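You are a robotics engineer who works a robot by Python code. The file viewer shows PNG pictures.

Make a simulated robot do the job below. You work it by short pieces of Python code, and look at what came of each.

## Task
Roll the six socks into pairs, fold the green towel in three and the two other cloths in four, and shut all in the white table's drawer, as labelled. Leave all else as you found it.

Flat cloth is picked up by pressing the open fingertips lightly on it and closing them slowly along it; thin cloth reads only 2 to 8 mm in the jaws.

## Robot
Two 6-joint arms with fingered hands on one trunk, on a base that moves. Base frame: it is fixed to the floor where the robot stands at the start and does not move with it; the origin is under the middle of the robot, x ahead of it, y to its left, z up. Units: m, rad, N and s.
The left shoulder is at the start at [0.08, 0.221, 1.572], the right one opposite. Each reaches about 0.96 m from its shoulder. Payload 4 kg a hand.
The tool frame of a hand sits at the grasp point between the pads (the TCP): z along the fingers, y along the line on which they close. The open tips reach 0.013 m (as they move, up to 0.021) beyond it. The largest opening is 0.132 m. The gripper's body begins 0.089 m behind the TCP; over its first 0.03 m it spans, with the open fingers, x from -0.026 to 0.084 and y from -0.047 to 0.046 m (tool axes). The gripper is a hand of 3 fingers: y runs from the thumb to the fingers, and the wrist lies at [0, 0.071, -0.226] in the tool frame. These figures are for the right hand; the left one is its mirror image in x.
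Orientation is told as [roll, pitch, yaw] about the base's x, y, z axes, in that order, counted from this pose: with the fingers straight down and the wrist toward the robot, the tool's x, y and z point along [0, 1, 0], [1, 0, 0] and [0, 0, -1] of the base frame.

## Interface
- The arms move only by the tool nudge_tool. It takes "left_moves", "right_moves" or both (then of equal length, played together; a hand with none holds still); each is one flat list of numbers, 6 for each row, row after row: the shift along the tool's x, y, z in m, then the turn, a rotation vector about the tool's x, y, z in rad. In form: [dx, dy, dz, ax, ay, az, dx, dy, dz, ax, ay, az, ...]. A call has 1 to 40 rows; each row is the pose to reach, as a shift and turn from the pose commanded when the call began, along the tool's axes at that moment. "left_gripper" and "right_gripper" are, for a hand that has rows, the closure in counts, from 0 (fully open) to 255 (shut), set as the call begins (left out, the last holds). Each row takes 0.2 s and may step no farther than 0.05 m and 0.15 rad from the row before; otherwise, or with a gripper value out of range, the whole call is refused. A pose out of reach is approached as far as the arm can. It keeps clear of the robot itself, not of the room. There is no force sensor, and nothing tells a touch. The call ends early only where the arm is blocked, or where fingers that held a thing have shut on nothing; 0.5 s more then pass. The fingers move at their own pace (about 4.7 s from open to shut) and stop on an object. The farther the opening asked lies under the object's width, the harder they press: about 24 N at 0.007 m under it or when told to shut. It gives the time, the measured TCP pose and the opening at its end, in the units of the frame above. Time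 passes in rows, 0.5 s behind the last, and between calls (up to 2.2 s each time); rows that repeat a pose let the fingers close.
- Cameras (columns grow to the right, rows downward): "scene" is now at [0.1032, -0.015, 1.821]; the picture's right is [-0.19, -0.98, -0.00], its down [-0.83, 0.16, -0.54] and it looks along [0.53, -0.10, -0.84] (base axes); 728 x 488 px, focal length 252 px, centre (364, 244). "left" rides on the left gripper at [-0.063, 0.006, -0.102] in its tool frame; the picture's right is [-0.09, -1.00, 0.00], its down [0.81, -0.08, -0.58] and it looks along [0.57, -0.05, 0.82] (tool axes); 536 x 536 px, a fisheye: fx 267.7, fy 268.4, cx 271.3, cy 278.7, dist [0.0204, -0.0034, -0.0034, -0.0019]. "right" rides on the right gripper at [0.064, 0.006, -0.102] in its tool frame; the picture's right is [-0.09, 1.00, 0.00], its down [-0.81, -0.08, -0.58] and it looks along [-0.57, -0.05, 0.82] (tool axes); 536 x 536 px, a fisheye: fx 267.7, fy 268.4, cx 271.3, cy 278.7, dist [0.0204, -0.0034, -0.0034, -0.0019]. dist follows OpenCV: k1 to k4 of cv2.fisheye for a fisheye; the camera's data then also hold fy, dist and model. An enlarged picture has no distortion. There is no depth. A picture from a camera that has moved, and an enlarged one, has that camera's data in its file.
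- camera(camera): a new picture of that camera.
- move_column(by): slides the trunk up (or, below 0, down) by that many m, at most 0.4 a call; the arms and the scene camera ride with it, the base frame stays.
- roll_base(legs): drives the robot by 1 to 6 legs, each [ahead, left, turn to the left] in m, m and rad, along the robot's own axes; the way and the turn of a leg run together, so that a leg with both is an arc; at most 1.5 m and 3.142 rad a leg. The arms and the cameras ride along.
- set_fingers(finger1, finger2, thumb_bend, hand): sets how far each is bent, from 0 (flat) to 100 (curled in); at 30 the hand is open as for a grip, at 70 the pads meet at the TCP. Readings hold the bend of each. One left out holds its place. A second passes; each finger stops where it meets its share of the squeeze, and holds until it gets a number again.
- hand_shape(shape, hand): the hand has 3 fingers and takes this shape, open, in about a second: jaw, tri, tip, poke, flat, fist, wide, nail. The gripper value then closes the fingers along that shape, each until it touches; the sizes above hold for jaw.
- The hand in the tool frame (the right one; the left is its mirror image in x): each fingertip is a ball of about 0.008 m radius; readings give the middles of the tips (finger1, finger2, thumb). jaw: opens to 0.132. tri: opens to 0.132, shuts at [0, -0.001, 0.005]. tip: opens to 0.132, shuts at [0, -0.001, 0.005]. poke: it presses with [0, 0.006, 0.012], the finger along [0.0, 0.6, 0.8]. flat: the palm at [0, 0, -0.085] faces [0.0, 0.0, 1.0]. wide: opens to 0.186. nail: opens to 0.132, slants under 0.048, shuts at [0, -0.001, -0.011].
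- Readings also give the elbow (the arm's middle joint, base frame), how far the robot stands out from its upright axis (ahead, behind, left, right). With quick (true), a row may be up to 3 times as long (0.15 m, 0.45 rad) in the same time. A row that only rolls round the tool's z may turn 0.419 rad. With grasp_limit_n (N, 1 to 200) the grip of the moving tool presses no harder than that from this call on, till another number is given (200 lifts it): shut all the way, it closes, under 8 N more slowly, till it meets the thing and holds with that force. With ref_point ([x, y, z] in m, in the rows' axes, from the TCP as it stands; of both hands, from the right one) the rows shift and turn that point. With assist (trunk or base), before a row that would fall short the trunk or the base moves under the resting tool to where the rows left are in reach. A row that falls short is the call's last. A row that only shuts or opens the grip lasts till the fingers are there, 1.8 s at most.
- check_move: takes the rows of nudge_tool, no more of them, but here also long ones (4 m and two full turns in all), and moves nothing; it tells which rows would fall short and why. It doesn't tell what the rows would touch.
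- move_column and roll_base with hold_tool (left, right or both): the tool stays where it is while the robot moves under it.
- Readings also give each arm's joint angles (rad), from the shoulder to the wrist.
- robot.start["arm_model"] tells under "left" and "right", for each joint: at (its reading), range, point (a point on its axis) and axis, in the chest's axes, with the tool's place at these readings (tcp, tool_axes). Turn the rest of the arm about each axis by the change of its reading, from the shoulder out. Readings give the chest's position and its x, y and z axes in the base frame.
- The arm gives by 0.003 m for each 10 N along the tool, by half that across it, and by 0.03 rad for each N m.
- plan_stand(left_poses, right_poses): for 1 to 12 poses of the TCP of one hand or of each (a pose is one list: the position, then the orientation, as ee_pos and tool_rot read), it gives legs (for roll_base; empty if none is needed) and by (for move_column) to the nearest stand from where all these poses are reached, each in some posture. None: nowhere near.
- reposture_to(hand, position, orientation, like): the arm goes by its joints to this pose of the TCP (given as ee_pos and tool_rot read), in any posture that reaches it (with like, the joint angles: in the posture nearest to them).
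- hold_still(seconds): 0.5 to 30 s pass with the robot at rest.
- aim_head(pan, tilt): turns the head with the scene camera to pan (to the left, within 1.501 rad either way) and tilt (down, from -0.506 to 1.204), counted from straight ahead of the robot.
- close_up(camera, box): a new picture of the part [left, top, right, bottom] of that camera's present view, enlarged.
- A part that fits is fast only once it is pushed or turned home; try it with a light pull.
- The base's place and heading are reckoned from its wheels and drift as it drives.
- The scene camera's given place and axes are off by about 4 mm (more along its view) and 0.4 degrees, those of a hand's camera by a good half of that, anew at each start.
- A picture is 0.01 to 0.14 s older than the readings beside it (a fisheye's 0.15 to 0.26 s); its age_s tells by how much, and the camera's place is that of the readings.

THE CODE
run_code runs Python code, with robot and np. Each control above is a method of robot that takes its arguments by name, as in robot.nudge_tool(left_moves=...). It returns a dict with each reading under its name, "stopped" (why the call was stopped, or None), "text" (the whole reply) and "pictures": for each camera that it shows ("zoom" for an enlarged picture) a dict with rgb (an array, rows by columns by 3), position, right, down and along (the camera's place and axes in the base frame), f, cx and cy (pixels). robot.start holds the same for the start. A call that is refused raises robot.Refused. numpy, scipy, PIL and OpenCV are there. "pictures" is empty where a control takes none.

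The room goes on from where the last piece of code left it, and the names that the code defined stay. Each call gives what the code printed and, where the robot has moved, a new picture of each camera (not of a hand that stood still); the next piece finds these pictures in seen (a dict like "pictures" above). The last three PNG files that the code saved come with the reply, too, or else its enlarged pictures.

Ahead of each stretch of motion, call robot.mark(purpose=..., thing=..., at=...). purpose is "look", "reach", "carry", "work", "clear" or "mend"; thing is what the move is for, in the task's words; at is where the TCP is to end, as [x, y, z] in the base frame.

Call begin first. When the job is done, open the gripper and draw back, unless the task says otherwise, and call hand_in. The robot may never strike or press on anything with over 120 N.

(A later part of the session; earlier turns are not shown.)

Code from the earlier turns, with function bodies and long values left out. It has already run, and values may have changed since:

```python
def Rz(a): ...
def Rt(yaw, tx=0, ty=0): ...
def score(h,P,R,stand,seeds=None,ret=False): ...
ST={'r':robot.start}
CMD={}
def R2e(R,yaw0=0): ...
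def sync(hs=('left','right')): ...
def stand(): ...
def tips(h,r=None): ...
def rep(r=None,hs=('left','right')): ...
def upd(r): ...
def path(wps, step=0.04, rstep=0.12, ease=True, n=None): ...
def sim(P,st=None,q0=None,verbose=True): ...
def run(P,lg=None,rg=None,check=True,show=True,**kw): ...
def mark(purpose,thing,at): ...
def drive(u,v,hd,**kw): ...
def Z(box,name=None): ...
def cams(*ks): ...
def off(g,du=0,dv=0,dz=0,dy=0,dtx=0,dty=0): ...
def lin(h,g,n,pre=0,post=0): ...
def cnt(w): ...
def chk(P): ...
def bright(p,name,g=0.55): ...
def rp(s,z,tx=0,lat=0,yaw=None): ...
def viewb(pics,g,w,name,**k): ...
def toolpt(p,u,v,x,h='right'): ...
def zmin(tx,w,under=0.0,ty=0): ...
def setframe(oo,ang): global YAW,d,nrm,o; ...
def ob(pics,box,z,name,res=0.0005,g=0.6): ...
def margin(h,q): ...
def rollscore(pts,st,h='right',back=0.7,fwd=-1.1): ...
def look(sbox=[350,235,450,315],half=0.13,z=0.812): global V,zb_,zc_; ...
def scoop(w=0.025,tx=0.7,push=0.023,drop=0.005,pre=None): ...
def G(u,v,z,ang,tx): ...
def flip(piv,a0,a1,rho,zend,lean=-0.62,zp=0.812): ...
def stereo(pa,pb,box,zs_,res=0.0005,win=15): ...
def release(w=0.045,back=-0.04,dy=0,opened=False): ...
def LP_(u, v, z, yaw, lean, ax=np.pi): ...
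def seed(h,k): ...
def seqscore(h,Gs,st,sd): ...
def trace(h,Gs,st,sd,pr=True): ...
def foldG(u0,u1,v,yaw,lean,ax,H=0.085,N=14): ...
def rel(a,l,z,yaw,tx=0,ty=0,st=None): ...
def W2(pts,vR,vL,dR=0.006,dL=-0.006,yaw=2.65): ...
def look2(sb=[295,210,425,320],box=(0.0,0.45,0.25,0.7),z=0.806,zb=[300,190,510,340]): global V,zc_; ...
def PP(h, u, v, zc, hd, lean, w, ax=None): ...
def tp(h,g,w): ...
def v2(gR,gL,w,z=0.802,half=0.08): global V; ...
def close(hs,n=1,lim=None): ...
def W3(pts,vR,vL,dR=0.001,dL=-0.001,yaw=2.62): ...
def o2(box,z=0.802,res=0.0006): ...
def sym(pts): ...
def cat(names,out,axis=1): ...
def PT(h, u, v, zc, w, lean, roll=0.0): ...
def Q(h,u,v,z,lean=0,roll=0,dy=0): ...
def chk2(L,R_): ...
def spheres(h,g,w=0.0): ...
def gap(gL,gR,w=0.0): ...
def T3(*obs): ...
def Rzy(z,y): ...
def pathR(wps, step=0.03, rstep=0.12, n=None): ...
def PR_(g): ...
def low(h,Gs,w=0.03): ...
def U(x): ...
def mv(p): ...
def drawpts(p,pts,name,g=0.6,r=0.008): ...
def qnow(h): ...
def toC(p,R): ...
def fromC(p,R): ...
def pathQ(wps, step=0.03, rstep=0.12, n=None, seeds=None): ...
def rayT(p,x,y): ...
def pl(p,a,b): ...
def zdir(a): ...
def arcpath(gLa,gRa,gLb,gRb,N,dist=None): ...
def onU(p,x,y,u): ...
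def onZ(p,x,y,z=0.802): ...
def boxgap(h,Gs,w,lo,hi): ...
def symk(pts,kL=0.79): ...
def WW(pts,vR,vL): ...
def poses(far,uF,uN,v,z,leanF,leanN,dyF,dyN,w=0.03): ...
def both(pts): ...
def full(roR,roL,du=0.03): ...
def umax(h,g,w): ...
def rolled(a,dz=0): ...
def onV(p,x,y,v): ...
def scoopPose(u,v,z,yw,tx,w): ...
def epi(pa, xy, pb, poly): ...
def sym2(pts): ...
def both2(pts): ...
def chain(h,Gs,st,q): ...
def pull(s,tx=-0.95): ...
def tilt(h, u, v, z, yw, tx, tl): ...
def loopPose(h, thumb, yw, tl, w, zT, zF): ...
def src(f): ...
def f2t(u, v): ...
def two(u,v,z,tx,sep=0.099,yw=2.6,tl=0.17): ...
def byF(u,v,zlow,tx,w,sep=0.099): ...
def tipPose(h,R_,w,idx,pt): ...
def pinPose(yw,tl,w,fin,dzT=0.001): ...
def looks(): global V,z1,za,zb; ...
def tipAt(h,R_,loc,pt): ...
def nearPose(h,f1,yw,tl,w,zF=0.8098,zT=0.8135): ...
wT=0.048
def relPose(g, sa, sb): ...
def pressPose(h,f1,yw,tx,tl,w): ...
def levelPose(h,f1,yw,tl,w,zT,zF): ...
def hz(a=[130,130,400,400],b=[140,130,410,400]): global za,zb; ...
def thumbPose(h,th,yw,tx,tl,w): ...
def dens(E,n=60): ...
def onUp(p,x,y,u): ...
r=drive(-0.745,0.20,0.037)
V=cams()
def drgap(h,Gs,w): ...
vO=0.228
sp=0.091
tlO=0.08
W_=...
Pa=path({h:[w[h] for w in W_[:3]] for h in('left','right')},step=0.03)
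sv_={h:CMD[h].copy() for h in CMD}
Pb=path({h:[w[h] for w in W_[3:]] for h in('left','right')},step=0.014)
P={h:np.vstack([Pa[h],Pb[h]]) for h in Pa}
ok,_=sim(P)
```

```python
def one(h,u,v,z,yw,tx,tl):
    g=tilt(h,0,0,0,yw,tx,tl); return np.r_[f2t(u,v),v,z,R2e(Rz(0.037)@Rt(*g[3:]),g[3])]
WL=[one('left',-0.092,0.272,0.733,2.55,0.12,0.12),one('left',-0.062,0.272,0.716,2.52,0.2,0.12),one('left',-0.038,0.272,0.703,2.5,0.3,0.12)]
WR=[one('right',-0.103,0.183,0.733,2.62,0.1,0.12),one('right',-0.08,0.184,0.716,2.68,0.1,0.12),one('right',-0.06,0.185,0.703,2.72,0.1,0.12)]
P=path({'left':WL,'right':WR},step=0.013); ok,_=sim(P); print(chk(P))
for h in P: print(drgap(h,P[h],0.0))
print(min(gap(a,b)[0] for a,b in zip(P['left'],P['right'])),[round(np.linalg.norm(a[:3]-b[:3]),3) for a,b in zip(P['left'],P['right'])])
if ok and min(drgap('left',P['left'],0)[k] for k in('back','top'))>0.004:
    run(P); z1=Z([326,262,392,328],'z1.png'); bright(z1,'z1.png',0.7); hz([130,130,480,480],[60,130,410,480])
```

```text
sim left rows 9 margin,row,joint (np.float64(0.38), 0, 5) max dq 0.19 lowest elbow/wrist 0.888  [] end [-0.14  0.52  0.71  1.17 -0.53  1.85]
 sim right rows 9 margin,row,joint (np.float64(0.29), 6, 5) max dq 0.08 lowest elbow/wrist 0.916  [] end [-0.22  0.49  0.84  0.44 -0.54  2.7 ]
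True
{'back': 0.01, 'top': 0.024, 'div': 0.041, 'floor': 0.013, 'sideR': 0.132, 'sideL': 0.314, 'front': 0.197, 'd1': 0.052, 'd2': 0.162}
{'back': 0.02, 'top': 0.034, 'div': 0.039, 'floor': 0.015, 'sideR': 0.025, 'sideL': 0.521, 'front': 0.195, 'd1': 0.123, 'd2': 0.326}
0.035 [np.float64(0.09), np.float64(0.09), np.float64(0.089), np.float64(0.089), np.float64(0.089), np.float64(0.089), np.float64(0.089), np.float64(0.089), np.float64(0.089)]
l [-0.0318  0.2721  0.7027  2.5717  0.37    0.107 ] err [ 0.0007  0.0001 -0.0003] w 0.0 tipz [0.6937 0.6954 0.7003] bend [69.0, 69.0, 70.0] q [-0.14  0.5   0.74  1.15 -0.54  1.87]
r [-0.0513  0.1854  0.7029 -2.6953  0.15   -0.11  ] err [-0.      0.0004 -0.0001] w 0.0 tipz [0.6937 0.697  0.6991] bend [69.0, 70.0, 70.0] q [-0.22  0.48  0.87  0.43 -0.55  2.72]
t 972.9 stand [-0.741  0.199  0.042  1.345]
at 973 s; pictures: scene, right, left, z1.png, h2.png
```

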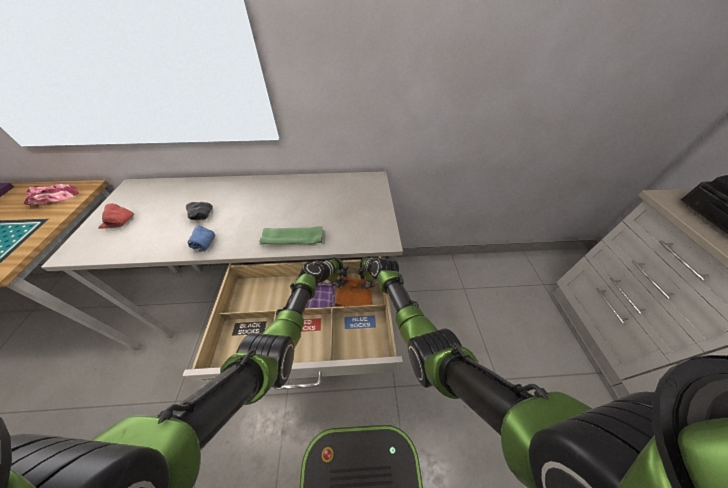

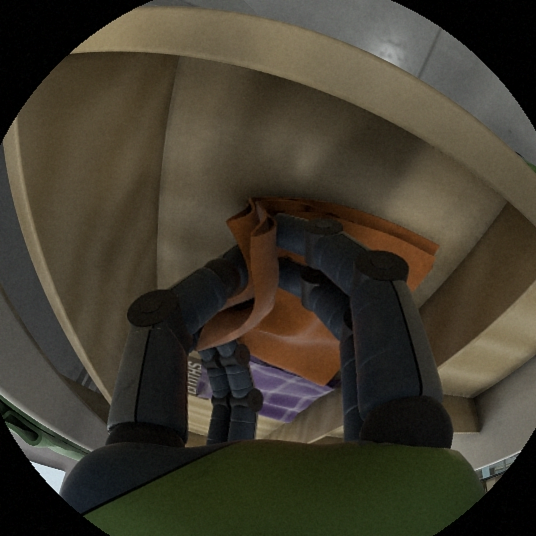

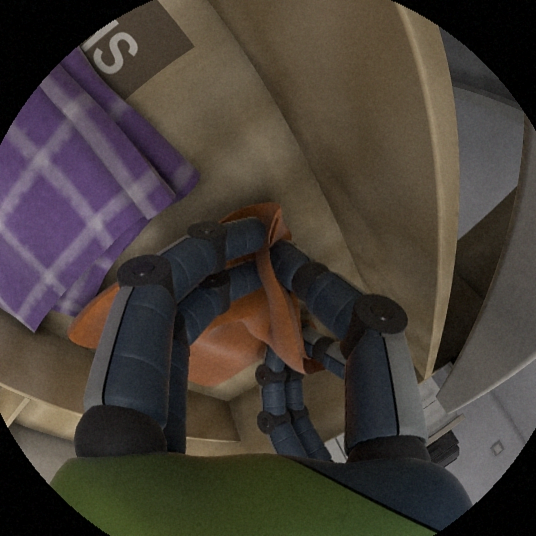

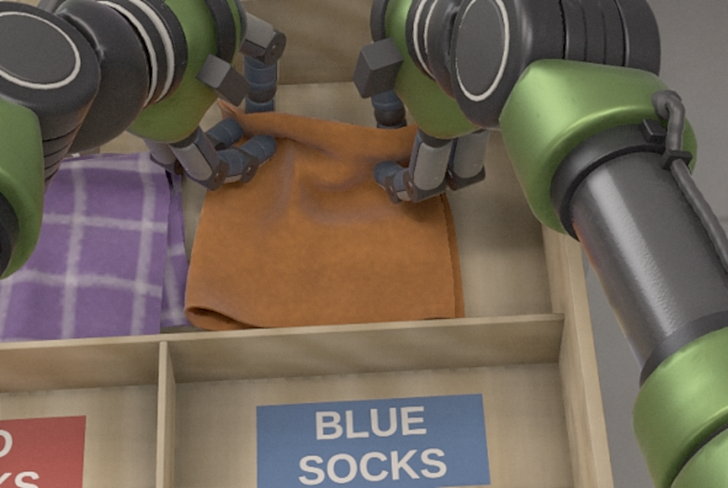

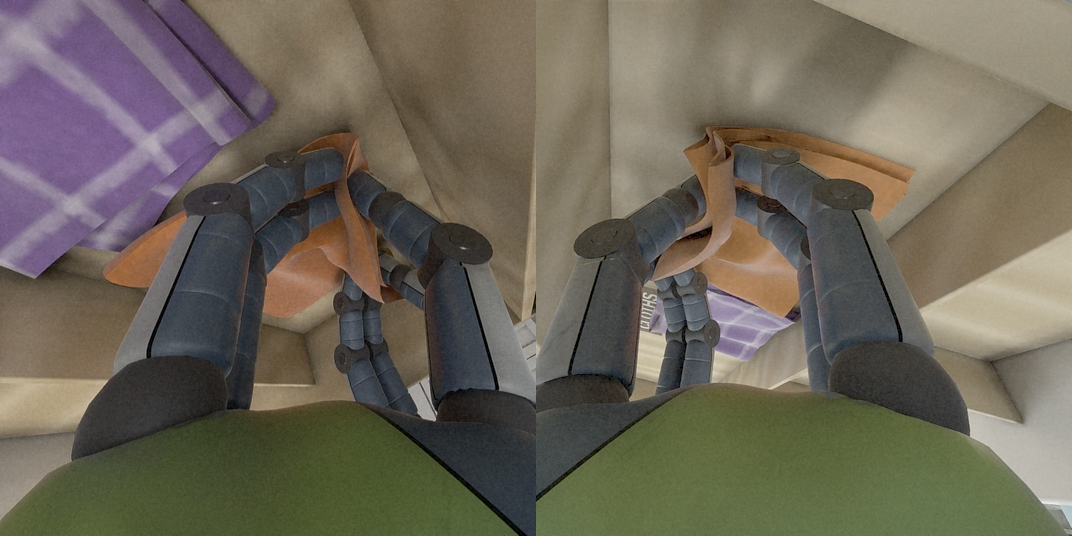

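```python
def byF1(h,u,v,zlow,yw,tx,tl,w):
    g=one(h,0,v,0,yw,tx,tl); t_=tp(h,g,w); g[0]+=u-(t_[:2,0].mean()-f2t(0,g[1])); g[2]+=zlow-t_[:,2].min(); return g
print({h:tp(h,CMD[h],0)[:2,0].mean()-f2t(0,CMD[h][1]) for h in CMD})
wl=(0.004,0.01,0.016,0.022,0.026,0.026,0.026)
WL=[byF1('left',u,0.272,z,2.5,tx,0.12,w) for u,z,tx,w in zip((-0.046,-0.046,-0.047,-0.047,-0.047,-0.046,-0.046),(0.691,0.689,0.688,0.688,0.688,0.688,0.688),(0.35,0.4,0.45,0.5,0.54,0.56,0.56),wl)]
WR=[byF1('right',u,v,z,yw,tx,0.12,w) for u,v,z,yw,tx,w in zip((-0.066,-0.063,-0.06,-0.056,-0.052,-0.048,-0.048),(0.185,0.185,0.186,0.187,0.188,0.189,0.189),(0.691,0.689,0.688,0.688,0.688,0.688,0.688),(2.72,2.72,2.72,2.72,2.72,2.72,2.72),(0.16,0.23,0.3,0.37,0.44,0.5,0.5),wl)]
for a,b,w in zip(WL,WR,wl):
    da,db=drgap('left',[a],w),drgap('right',[b],w); print(da['back'],da['top'],'|',db['back'],db['top'],db['sideR'],gap(a,b,w)[0])
P={'left':np.array(WL),'right':np.array(WR)}; ok,_=sim(P)
```

```text
{'left': np.float64(-0.04303962449846983), 'right': np.float64(-0.06671636271402365)}
0.013 0.027 | 0.02 0.036 0.022 0.042
0.012 0.025 | 0.016 0.032 0.019 0.044
0.013 0.023 | 0.013 0.027 0.017 0.046
0.013 0.022 | 0.009 0.021 0.016 0.046
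0.013 0.021 | 0.008 0.017 0.014 0.045
0.013 0.021 | 0.008 0.016 0.012 0.045
0.013 0.021 | 0.008 0.016 0.012 0.045
 sim left rows 7 margin,row,joint (np.float64(0.53), 6, 2) max dq 0.14 lowest elbow/wrist 0.847  [] end [-0.11  0.46  0.68  1.82 -0.57  1.23]
 sim right rows 7 margin,row,joint (np.float64(0.37), 0, 5) max dq 0.34 lowest elbow/wrist 0.861  [] end [-0.19  0.39  0.83  1.65 -0.25  1.52]
at 973 s; pictures: none, as the robot has not moved
```

```python
WL=[byF1('left',u,0.272,z,2.5,tx,0.12,w) for u,z,tx,w in zip((-0.043,-0.043,-0.043,-0.043,-0.042,-0.041,-0.041),(0.691,0.689,0.688,0.688,0.688,0.688,0.688),(0.35,0.4,0.45,0.5,0.54,0.56,0.56),wl)]
WR=[byF1('right',u,v,z,2.68,tx,0.13,w) for u,v,z,tx,w in zip((-0.065,-0.062,-0.059,-0.056,-0.052,-0.049,-0.049),(0.185,0.185,0.186,0.187,0.188,0.189,0.189),(0.691,0.689,0.688,0.688,0.688,0.688,0.688),(0.16,0.23,0.3,0.36,0.42,0.46,0.46),wl)]
P={'left':np.array(WL),'right':np.array(WR)}; ok,_=sim(P); print(drgap('left',WL[-1:],0.026),drgap('right',WR[-1:],0.026))
mark('clear','orange cloth',WL[-1])
run(P,lg=cnt(0.026),rg=cnt(0.026)); z1=Z([326,262,392,328],'z1.png'); bright(z1,'z1.png',0.7); hz([130,130,480,480],[60,130,410,480])
```

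```text
sim left rows 7 margin,row,joint (np.float64(0.48), 5, 2) max dq 0.15 lowest elbow/wrist 0.847  [] end [-0.11  0.48  0.63  1.84 -0.57  1.19]
 sim right rows 7 margin,row,joint (np.float64(0.48), 0, 5) max dq 0.23 lowest elbow/wrist 0.866  [] end [-0.18  0.41  0.82  1.5  -0.3   1.66]
{'back': 0.008, 'top': 0.016, 'div': 0.065, 'floor': 0.007, 'sideR': 0.137, 'sideL': 0.28, 'front': 0.156, 'd1': 0.079, 'd2': 0.114} {'back': 0.008, 'top': 0.016, 'div': 0.071, 'floor': 0.007, 'sideR': 0.013, 'sideL': 0.526, 'front': 0.156, 'd1': 0.153, 'd2': 0.342}
l [-0.0224  0.2724  0.7051  2.6017  0.625   0.119 ] err [ 0.0007  0.0004 -0.0004] w 0.022 tipz [0.6898 0.6921 0.7127] bend [64.0, 65.0, 63.0] q [-0.1   0.47  0.66  1.82 -0.57  1.22]
r [-0.0251  0.189   0.7038 -2.7043  0.515  -0.129 ] err [ 0.0007  0.     -0.0002] w 0.0276 tipz [0.6873 0.6902 0.7107] bend [62.0, 62.0, 62.0] q [-0.18  0.4   0.83  1.48 -0.3   1.68]
t 975.6 stand [-0.741  0.199  0.042  1.345]
at 976 s; pictures: scene, right, left, z1.png, h2.png
```

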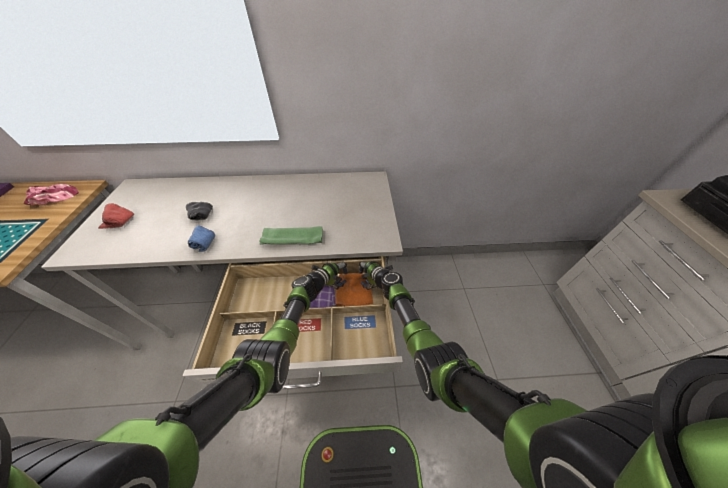

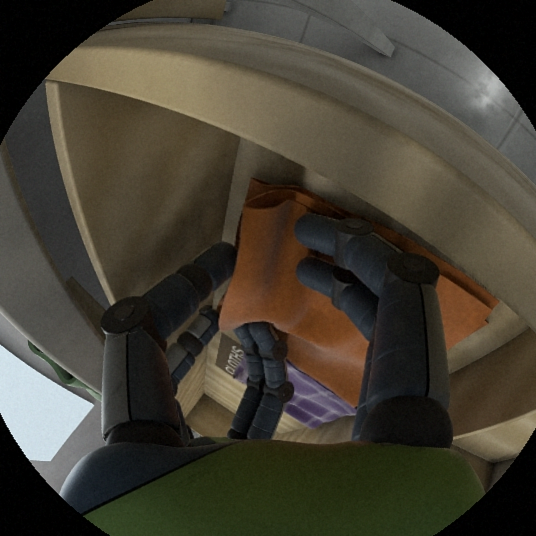

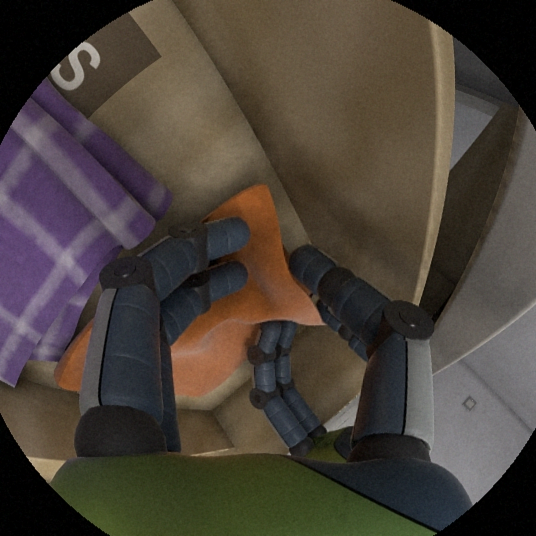

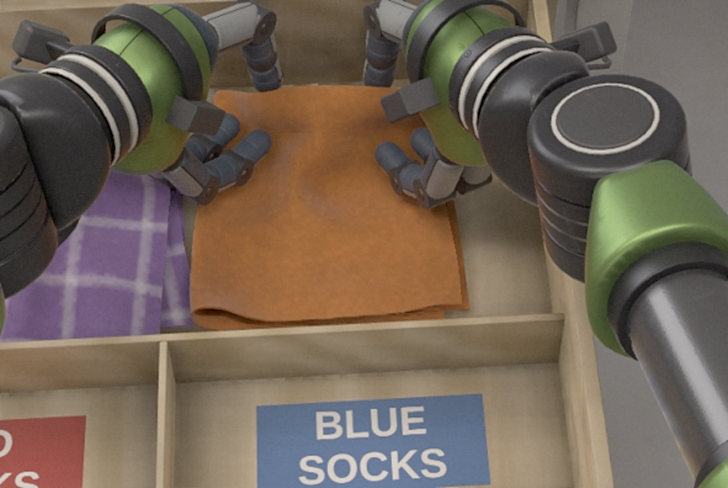

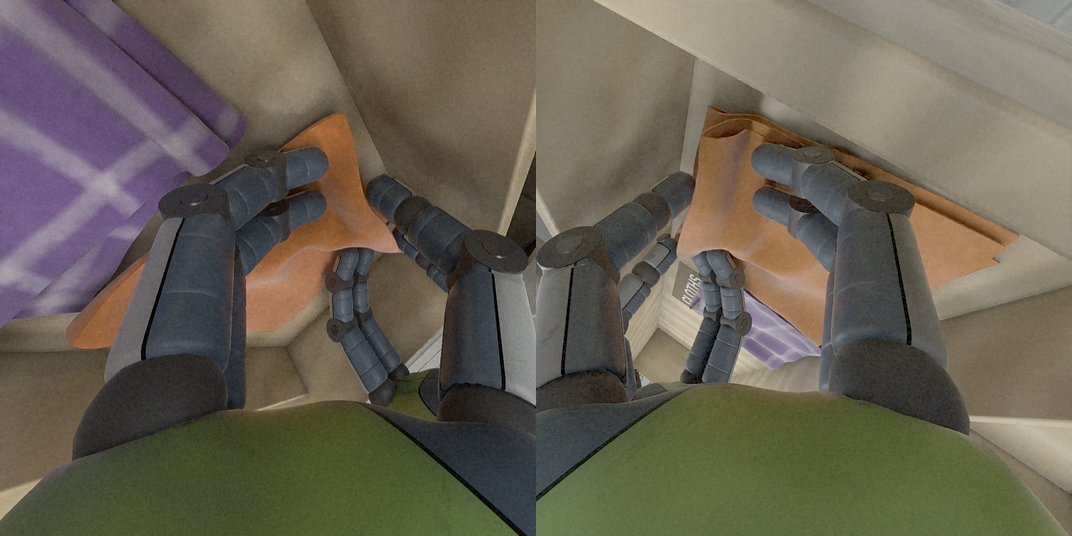

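```python
gl,_=nearPose('left',(0.048,0.578),2.6,0.1,wT,0.8098,0.8145); gr,_=nearPose('right',(0.052,0.396),2.6,0.1,wT,0.8098,0.8145)
print(gl.round(3),gr.round(3))
def towelPoses():
    L_={'left':[gl],'right':[gr]}
    for u_,z_,tx in((-0.03,0.85,0.15),(-0.045,0.745,0.2),(-0.10,0.697,0.1),(-0.125,0.72,0.0)):
        T_=two(u_,0.583,z_,tx,0.132,2.6,0.1)
        for h in L_: L_[h].append(T_[h])
    return L_
L_=towelPoses(); res=[]
for su_ in(-0.72,-0.69,-0.66):
  for sv in(0.50,0.53,0.56):
    for cz_ in(1.26,1.30,1.345):
        st_=np.array([su_,sv,0.037,cz_]); ms=[min(score(h,g[:3],Rt(*g[3:]),st_,[np.array([-0.2,0.6,1.0,0.45,-1.0,2.7])]) for h,g in((h,L_[h][i]) for h in L_)) for i in range(5)]
        res.append((min(ms),su_,sv,cz_,np.round(ms,2).tolist()))
for r_ in sorted(res,reverse=True)[:6]: print(r_)
```

```text
[0.069 0.552 0.817 2.602 0.044 0.086] [ 0.073  0.422  0.817 -2.602  0.044 -0.086]
(np.float64(0.23193388955233551), -0.66, 0.56, 1.345, [0.23, 0.23, 0.42, 0.37, 0.24])
(np.float64(0.20397062040018454), -0.69, 0.56, 1.3, [0.24, 0.2, 0.36, 0.33, 0.22])
(np.float64(0.17172520831903926), -0.66, 0.56, 1.3, [0.17, 0.18, 0.33, 0.29, 0.19])
(np.float64(0.16273618808761547), -0.69, 0.56, 1.26, [0.18, 0.16, 0.29, 0.27, 0.18])
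(np.float64(0.15737702786242602), -0.66, 0.53, 1.345, [0.28, 0.18, 0.34, 0.28, 0.16])
(np.float64(0.14632239927864932), -0.69, 0.53, 1.3, [0.28, 0.16, 0.3, 0.25, 0.15])
at 976 s; pictures: none, as the robot has not moved
```

```python
stT=np.array([-0.665,0.56,0.037,1.345])
s0=stand(); pre={'left':relPose(off(gl,dz=0.065,du=-0.03,dv=0.02,dtx=0.1),stT,s0),'right':relPose(off(gr,dz=0.065,du=-0.03,dv=0.035,dtx=0.1),stT,s0)}
print(pre)
u1_={h:off(CMD[h],du=-0.002,dz=0.035) for h in CMD}; u2_={h:np.r_[-0.055,0.7*CMD[h][1]+0.3*pre[h][1],0.82,0.5*(CMD[h][3:]+pre[h][3:])] for h in CMD}
P=path({h:[u1_[h],u2_[h],pre[h]] for h in CMD},step=0.025,rstep=0.1); ok,_=sim(P)
ws=np.minimum(wT,0.026+0.0056*np.arange(1,len(P['left'])+1))
for h in P: print(h,[min(drgap(h,[g],w)[k] for k in('back','top','sideR')) for g,w in zip(P[h],ws)])
print(min(gap(a,b,wT)[0] for a,b in zip(P['left'],P['right'])))
```

```text
{'left': array([-0.0372,  0.2138,  0.8821,  2.6063,  0.1435,  0.0857]), 'right': array([-0.0327,  0.0992,  0.8821, -2.5968,  0.1435, -0.0857])}
 sim left rows 10 margin,row,joint (np.float64(0.17), 9, 5) max dq 0.31 lowest elbow/wrist 0.861  [] end [-0.29  0.56  1.27  0.32 -1.04  2.83]
 sim right rows 10 margin,row,joint (np.float64(0.29), 6, 5) max dq 0.27 lowest elbow/wrist 0.880  [] end [-0.04  0.47  1.41  0.44 -1.15  2.68]
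left [0.006, 0.011, 0.02, 0.031, 0.043, 0.053, 0.062, 0.071, 0.077, 0.08]
right [0.007, 0.012, 0.02, 0.029, 0.04, 0.053, 0.062, 0.07, 0.077, 0.079]
0.037
at 976 s; pictures: none, as the robot has not moved
```

```python
run(P,lg=cnt(wT),rg=cnt(wT))
z1=Z([298,262,392,328],'z1.png'); bright(z1,'z1.png',0.7)
mark('reach','green towel',gl)
r=drive(*stT[:3]); print(r['stopped']); upd(robot.hold_still(seconds=0.5)); sync(); rep()
V=cams(); o2((-0.02,0.20,0.33,0.66),z=0.812,res=0.0006)
```

```text
l [-0.0371  0.2137  0.8827  2.6047  0.145   0.082 ] err [ 0.0001 -0.0001  0.0006] w 0.0471 tipz [0.8726 0.8743 0.8835] bend [56.0, 55.0, 56.0] q [-0.29  0.55  1.29  0.32 -1.04  2.83]
r [-0.0328  0.0996  0.8824 -2.5983  0.145  -0.085 ] err [-0.0001  0.0004  0.0003] w 0.0481 tipz [0.8716 0.874  0.8826] bend [56.0, 56.0, 56.0] q [-0.05  0.46  1.43  0.44 -1.15  2.69]
t 978.9 stand [-0.741  0.199  0.042  1.345]
None
l [0.0364 0.5736 0.8822 2.6117 0.145  0.082 ] err [0. 0. 0.] w 0.0471 tipz [0.8721 0.8738 0.883 ] bend [56.0, 55.0, 56.0] q [-0.29  0.55  1.29  0.32 -1.04  2.83]
r [ 0.0417  0.4596  0.8818 -2.5913  0.145  -0.086 ] err [0. 0. 0.] w 0.0481 tipz [0.871  0.8734 0.882 ] bend [56.0, 56.0, 56.0] q [-0.05  0.46  1.42  0.44 -1.15  2.69]
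t 982.2 stand [-0.667  0.551  0.055  1.345]
at 982 s; pictures: scene, right, left, z1.png, h.png
```

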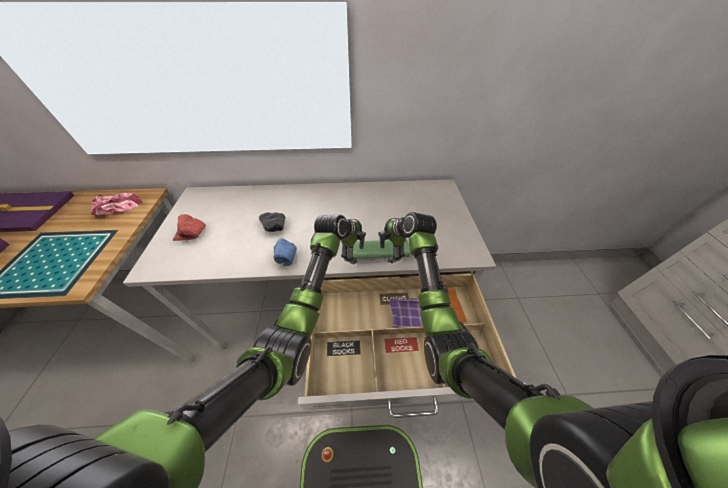

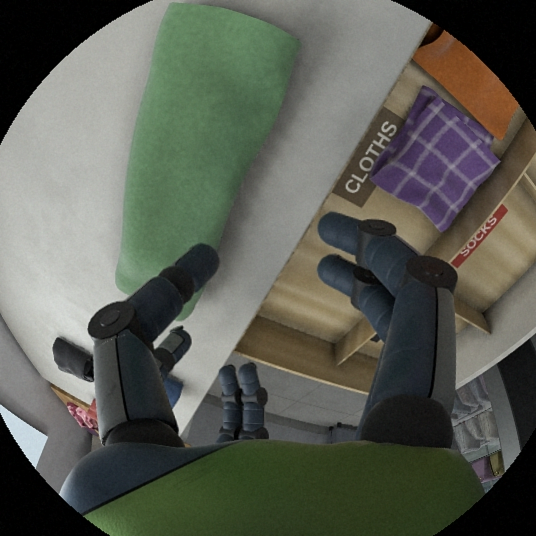

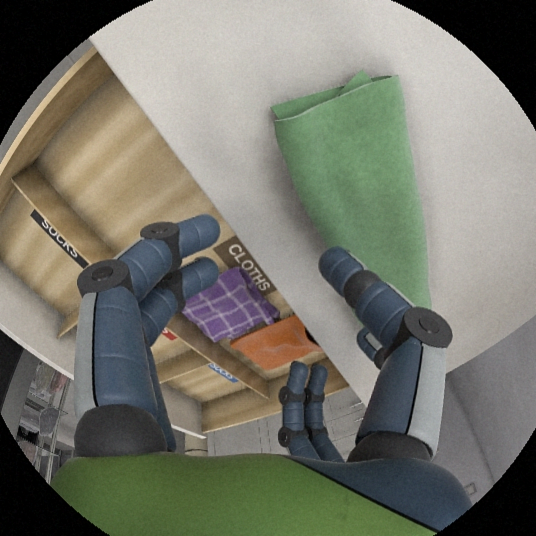

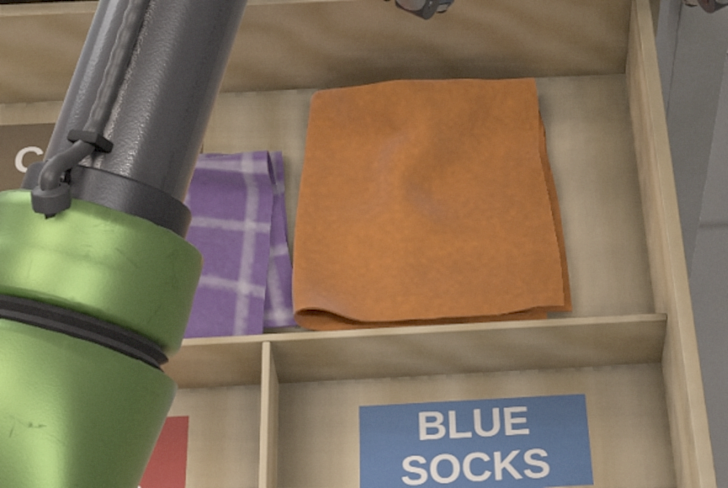

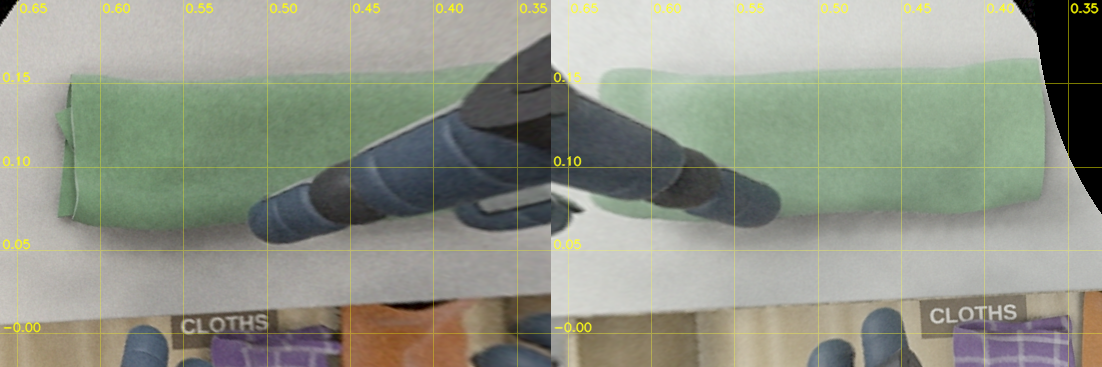

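```python
hz([160,0,330,170],[255,50,415,210])
z1=Z([345,232,405,272],'z1.png'); bright(z1,'z1.png',0.8)
# drawer check in the present odometry frame
o2((-0.22,0.03,0.30,0.78),z=0.673,res=0.0009)
```

```text
at 982 s; pictures: h2.png, z1.png, h.png
```

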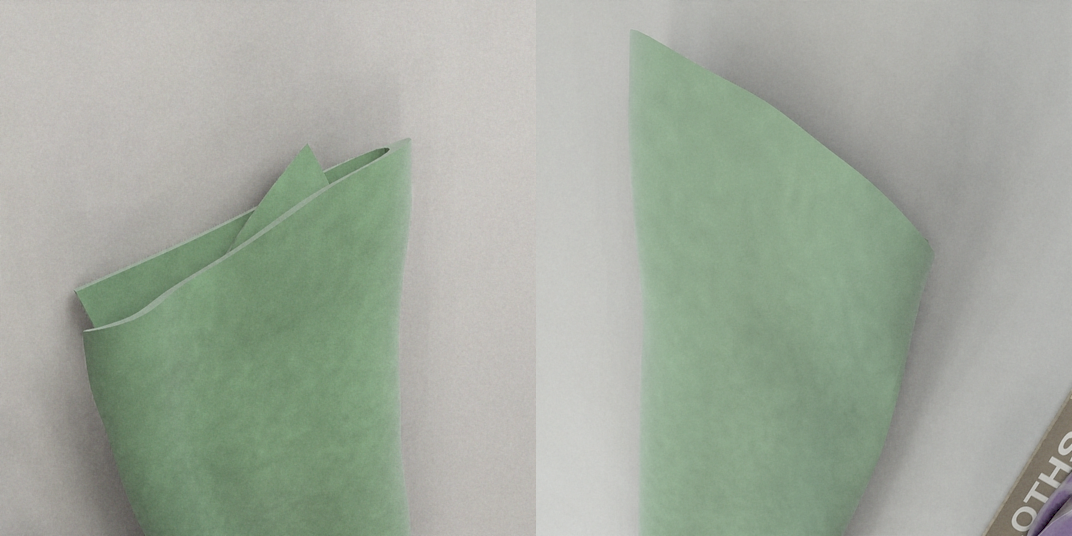

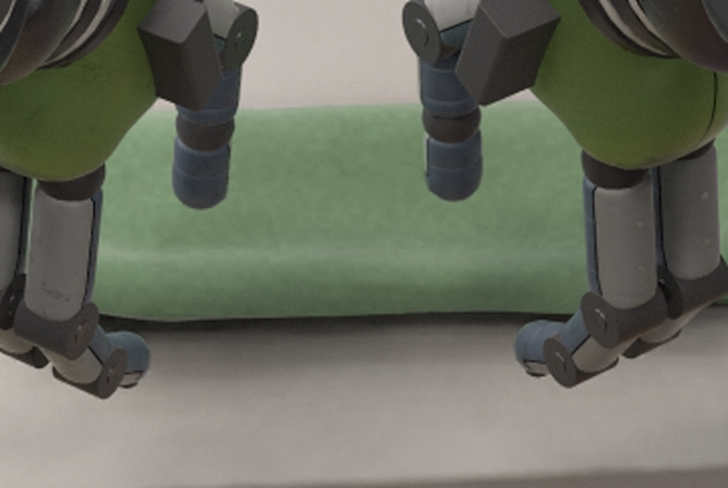

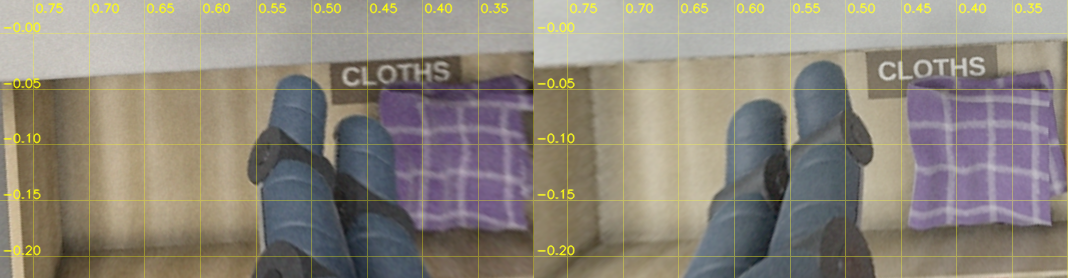

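```python
wT=0.054
def rotF(g):  # turn with the furniture
    return np.r_[g[:3],R2e(Rz(0.037)@Rt(*g[3:]),g[3])]
gl=rotF(levelPose('left',(0.049,0.579),2.6,0.07,wT,0.8148,0.8098)); gr=rotF(levelPose('right',(0.055,0.398),2.6,0.07,wT,0.8148,0.8098))
print(tp('left',gl,wT).round(4),tp('right',gr,wT).round(4))
P=path({'left':[off(gl,dz=0.03,du=-0.004),gl],'right':[off(gr,dz=0.03,du=-0.004),gr]},step=0.014); ok,_=sim(P); print(chk(P))
if ok:
    run(P,lg=cnt(wT),rg=cnt(wT)); print(tips('left',ST['r']).round(4),tips('right',ST['r']).round(4)); hz([110,110,410,410],[130,110,430,410])
```

```text
[[0.048  0.5781 0.8098]
 [0.0364 0.5571 0.8112]
 [0.1035 0.5339 0.8137]] [[0.056  0.3971 0.8098]
 [0.0429 0.4172 0.8112]
 [0.1081 0.4453 0.8137]]
 sim left rows 8 margin,row,joint (np.float64(0.13), 3, 5) max dq 0.10 lowest elbow/wrist 1.041  [] end [-0.33  0.79  0.7   0.28 -0.78  2.82]
 sim right rows 8 margin,row,joint (np.float64(0.33), 0, 5) max dq 0.07 lowest elbow/wrist 1.033  [] end [-0.01  0.62  0.99  0.46 -1.01  2.51]
True
l [0.0732 0.551  0.8194 2.6347 0.056  0.061 ] err [ 0.0005 -0.0002  0.0023] w 0.053 tipz [0.8119 0.8137 0.8186] bend [54.0, 54.0, 54.0] q [-0.33  0.77  0.74  0.28 -0.79  2.81]
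r [ 0.079   0.4259  0.8194 -2.5633  0.051  -0.058 ] err [0.0002 0.     0.0023] w 0.0538 tipz [0.8125 0.8132 0.8171] bend [54.0, 54.0, 54.0] q [-0.01  0.61  1.02  0.46 -1.02  2.52]
t 984.3 stand [-0.667  0.551  0.055  1.345]
[[0.0494 0.5774 0.8119]
 [0.0375 0.5575 0.8137]
 [0.1052 0.5333 0.8186]] [[0.0562 0.3978 0.8125]
 [0.043  0.4168 0.8132]
 [0.1097 0.446  0.8171]]
at 984 s; pictures: scene, right, left, h2.png
```

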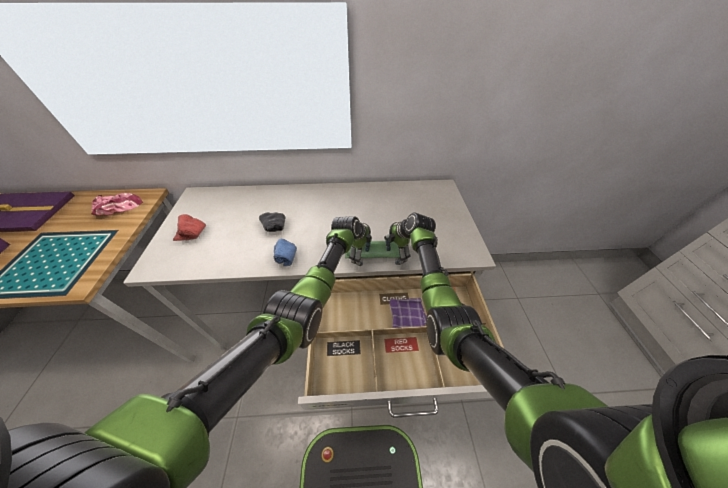

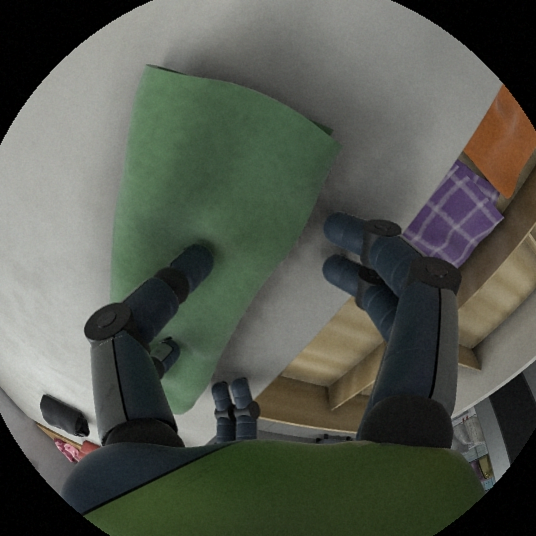

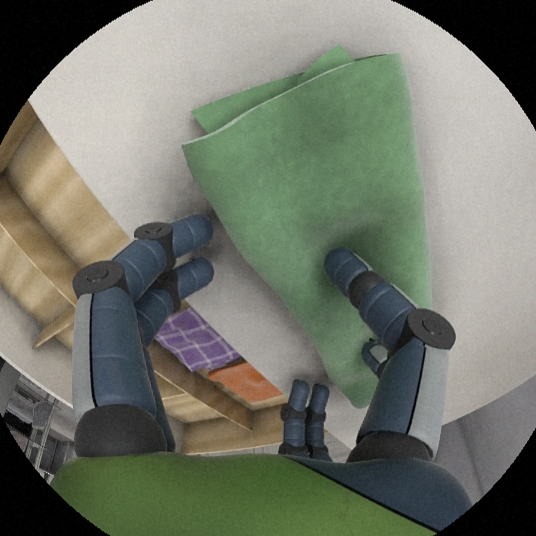

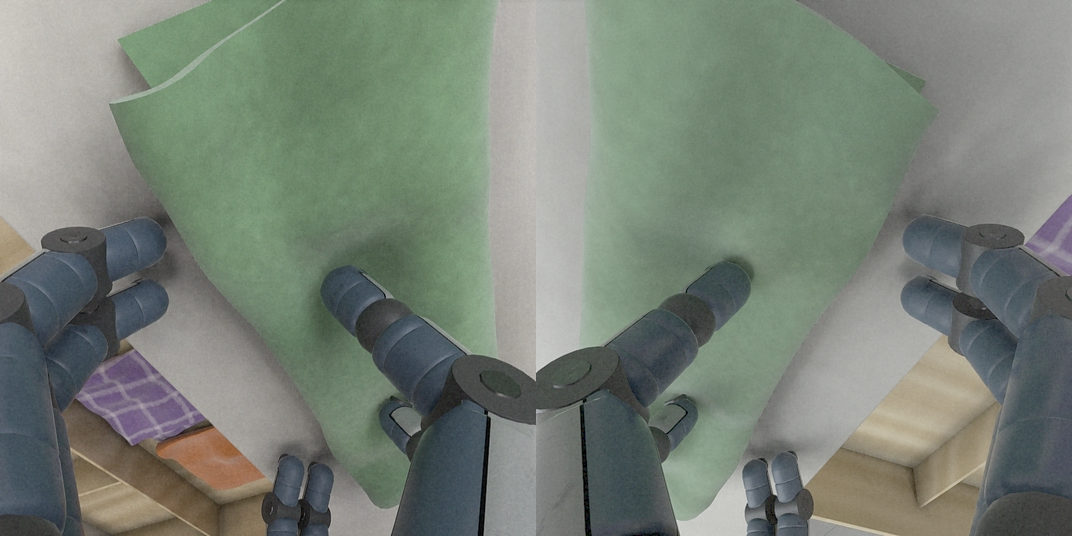

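```python
mark('work','green towel',gl)
run({'left':lin('left',off(gl,dz=0.0008),1),'right':lin('right',off(gr,dz=0.0008),1)},lg=255,rg=255,grasp_limit_n=7,show=False)
close(['left','right'],n=1,lim=7)
r=upd(robot.hold_still(seconds=0.6)); rep()
hz([110,60,410,360],[130,60,430,360]); z1=Z([335,228,415,278],'z1.png'); bright(z1,'z1.png',0.8)
```

```text
l [0.0744 0.5497 0.8197 2.6347 0.056  0.063 ] err [ 0.0016 -0.0014  0.0018] w 0.0087 tipz [0.8148 0.8172 0.8185] bend [73.0, 74.0, 61.0] q [-0.33  0.77  0.74  0.28 -0.79  2.81]
r [ 0.0802  0.427   0.8199 -2.5613  0.052  -0.059 ] err [0.0015 0.0012 0.002 ] w 0.0139 tipz [0.8154 0.8169 0.8186] bend [74.0, 74.0, 58.0] q [-0.01  0.61  1.02  0.46 -1.02  2.52]
t 988.0 stand [-0.667  0.551  0.055  1.345]
l [0.0744 0.5497 0.8196 2.6347 0.056  0.063 ] err [ 0.0016 -0.0014  0.0017] w 0.0087 tipz [0.8147 0.8171 0.8184] bend [73.0, 74.0, 61.0] q [-0.33  0.77  0.74  0.28 -0.79  2.81]
r [ 0.0802  0.427   0.8199 -2.5633  0.052  -0.059 ] err [0.0015 0.0012 0.002 ] w 0.0139 tipz [0.8154 0.8169 0.8186] bend [74.0, 74.0, 58.0] q [-0.01  0.61  1.02  0.46 -1.02  2.52]
t 988.6 stand [-0.667  0.551  0.055  1.345]
at 989 s; pictures: scene, right, left, h2.png, z1.png
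```

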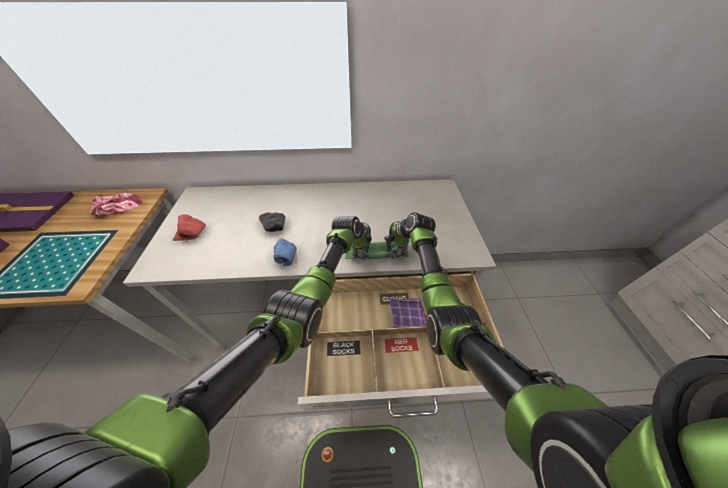

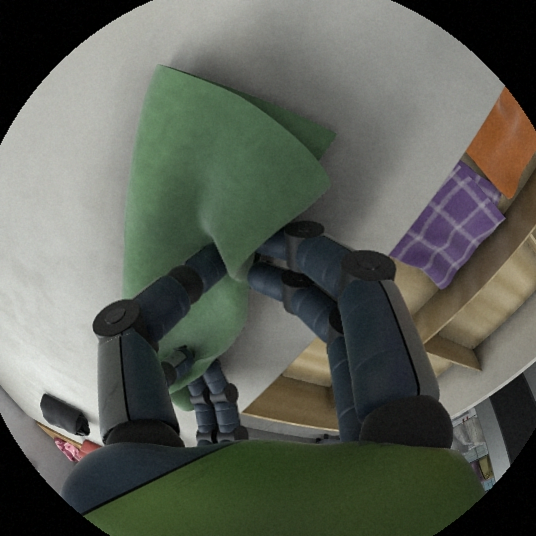

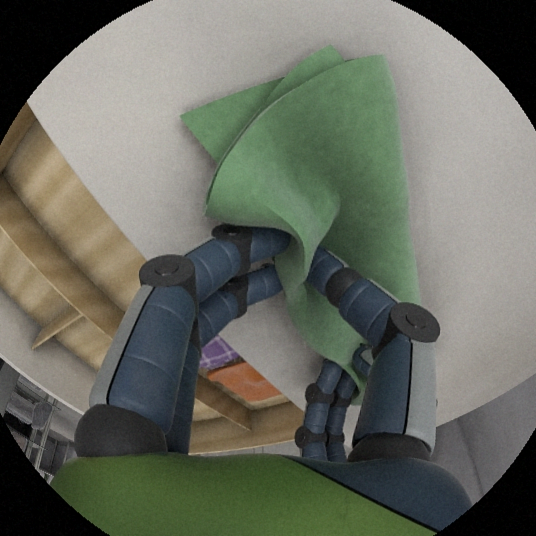

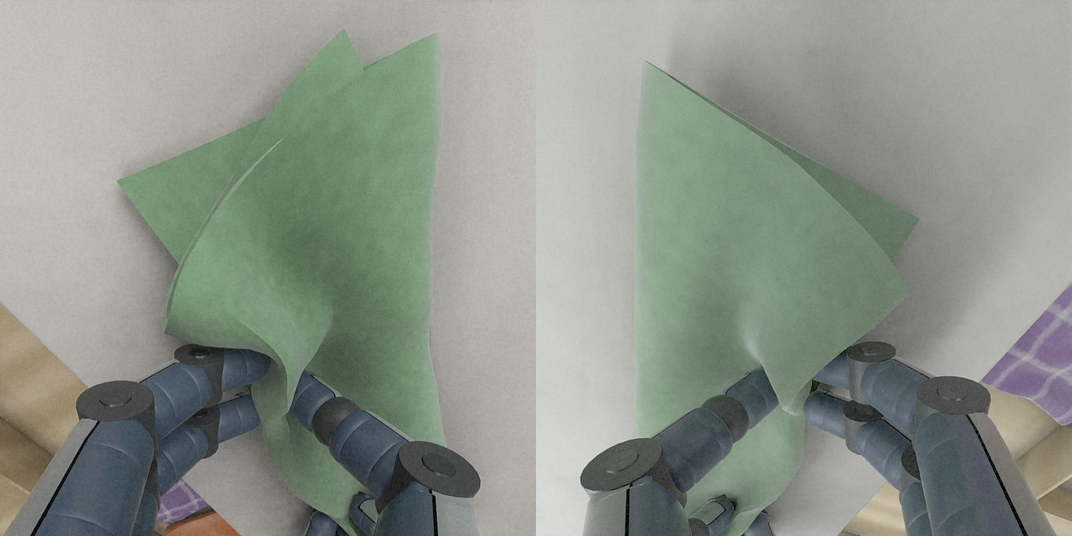

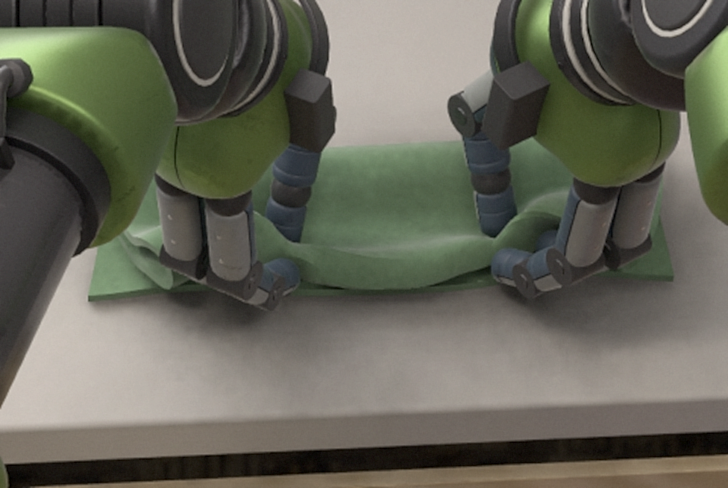

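```python
V=cams()
print('edge L',[onZ(V['left'],x,y,0.8005)[:2].tolist() for x,y in[(29,103),(100,215),(200,334),(262,398)]])
print('edge R',[onZ(V['right'],x,y,0.8005)[:2].tolist() for x,y in[(501,86),(430,203),(390,258),(243,412)]])
print('flap',onZ(V['left'],181,117,0.803),onZ(V['right'],336,135,0.803),[onZ(z1,x,y,0.803)[:2].tolist() for x,y in[(88,297),(380,291),(673,277)]])
print('scene edge',[onZ(z1,x,y,0.8005)[:2].tolist() for x,y in[(5,432),(360,417),(725,402)]])
print(tips('left',ST['r']).round(4),tips('right',ST['r']).round(4))
o2((-0.02,0.20,0.33,0.66),z=0.802,res=0.0006)
```

```text
edge L [[0.0031, 0.6805], [0.0025, 0.6055], [0.0015, 0.5048], [-0.0024, 0.3964]]
edge R [[0.0306, 0.2915], [0.0242, 0.3665], [0.0208, 0.4035], [0.01, 0.6287]]
flap [0.0668 0.6226 0.803 ] [0.0834 0.367  0.803 ] [[0.063, 0.6237], [0.0669, 0.4956], [0.0753, 0.3658]]
scene edge [[-0.0065, 0.6551], [0.0017, 0.5061], [0.0101, 0.351]]
[[0.0808 0.5587 0.8147]
 [0.0697 0.5384 0.8171]
 [0.0935 0.5392 0.8184]] [[0.0875 0.4176 0.8154]
 [0.0767 0.4396 0.8169]
 [0.1028 0.4428 0.8186]]
at 989 s; pictures: h.png
```

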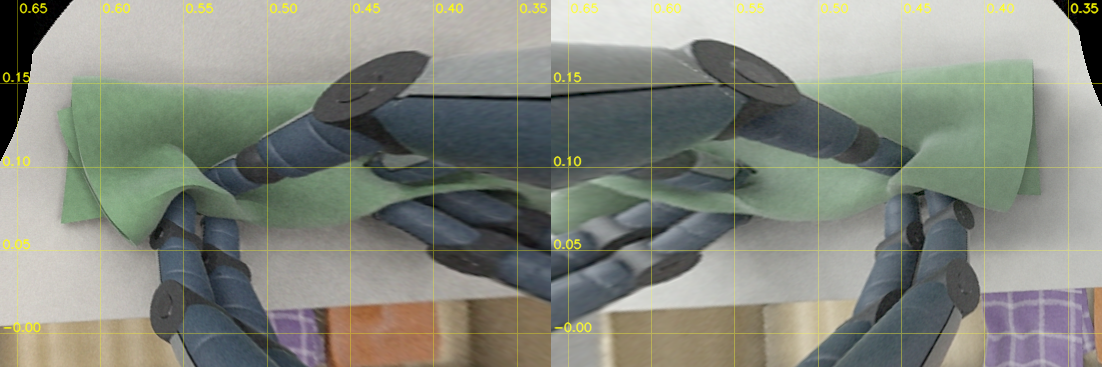

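```python
mark('mend','green towel',off(CMD['left'],du=-0.085))
P=path({h:[off(CMD[h],du=-0.085,dv=-0.003+0.006,dz=0.0006,dy=(-0.06 if h=='left' else 0))] for h in CMD},step=0.013); ok,_=sim(P)
if ok:
    run(P); V=cams(); z1=Z([335,240,420,296],'z1.png'); bright(z1,'z1.png',0.8); o2((-0.08,0.14,0.33,0.66),z=0.802,res=0.0006)
```

```text
sim left rows 8 margin,row,joint (np.float64(0.15), 7, 5) max dq 0.10 lowest elbow/wrist 1.030  [] end [-0.36  0.48  1.24  0.25 -1.01  2.86]
 sim right rows 8 margin,row,joint (np.float64(0.39), 7, 5) max dq 0.07 lowest elbow/wrist 1.007  [] end [-0.02  0.36  1.42  0.42 -1.15  2.61]
l [-0.0115  0.553   0.8199  2.5767  0.047   0.063 ] err [ 0.0007 -0.0011  0.0014] w 0.0084 tipz [0.815  0.8174 0.8185] bend [73.0, 74.0, 61.0] q [-0.36  0.47  1.25  0.26 -1.02  2.86]
r [-0.0052  0.4295  0.82   -2.5633  0.05   -0.058 ] err [0.0011 0.0006 0.0015] w 0.0133 tipz [0.8155 0.817  0.8183] bend [74.0, 74.0, 58.0] q [-0.02  0.35  1.44  0.41 -1.15  2.61]
t 990.8 stand [-0.667  0.551  0.055  1.345]
at 991 s; pictures: scene, right, left, z1.png, h.png
```

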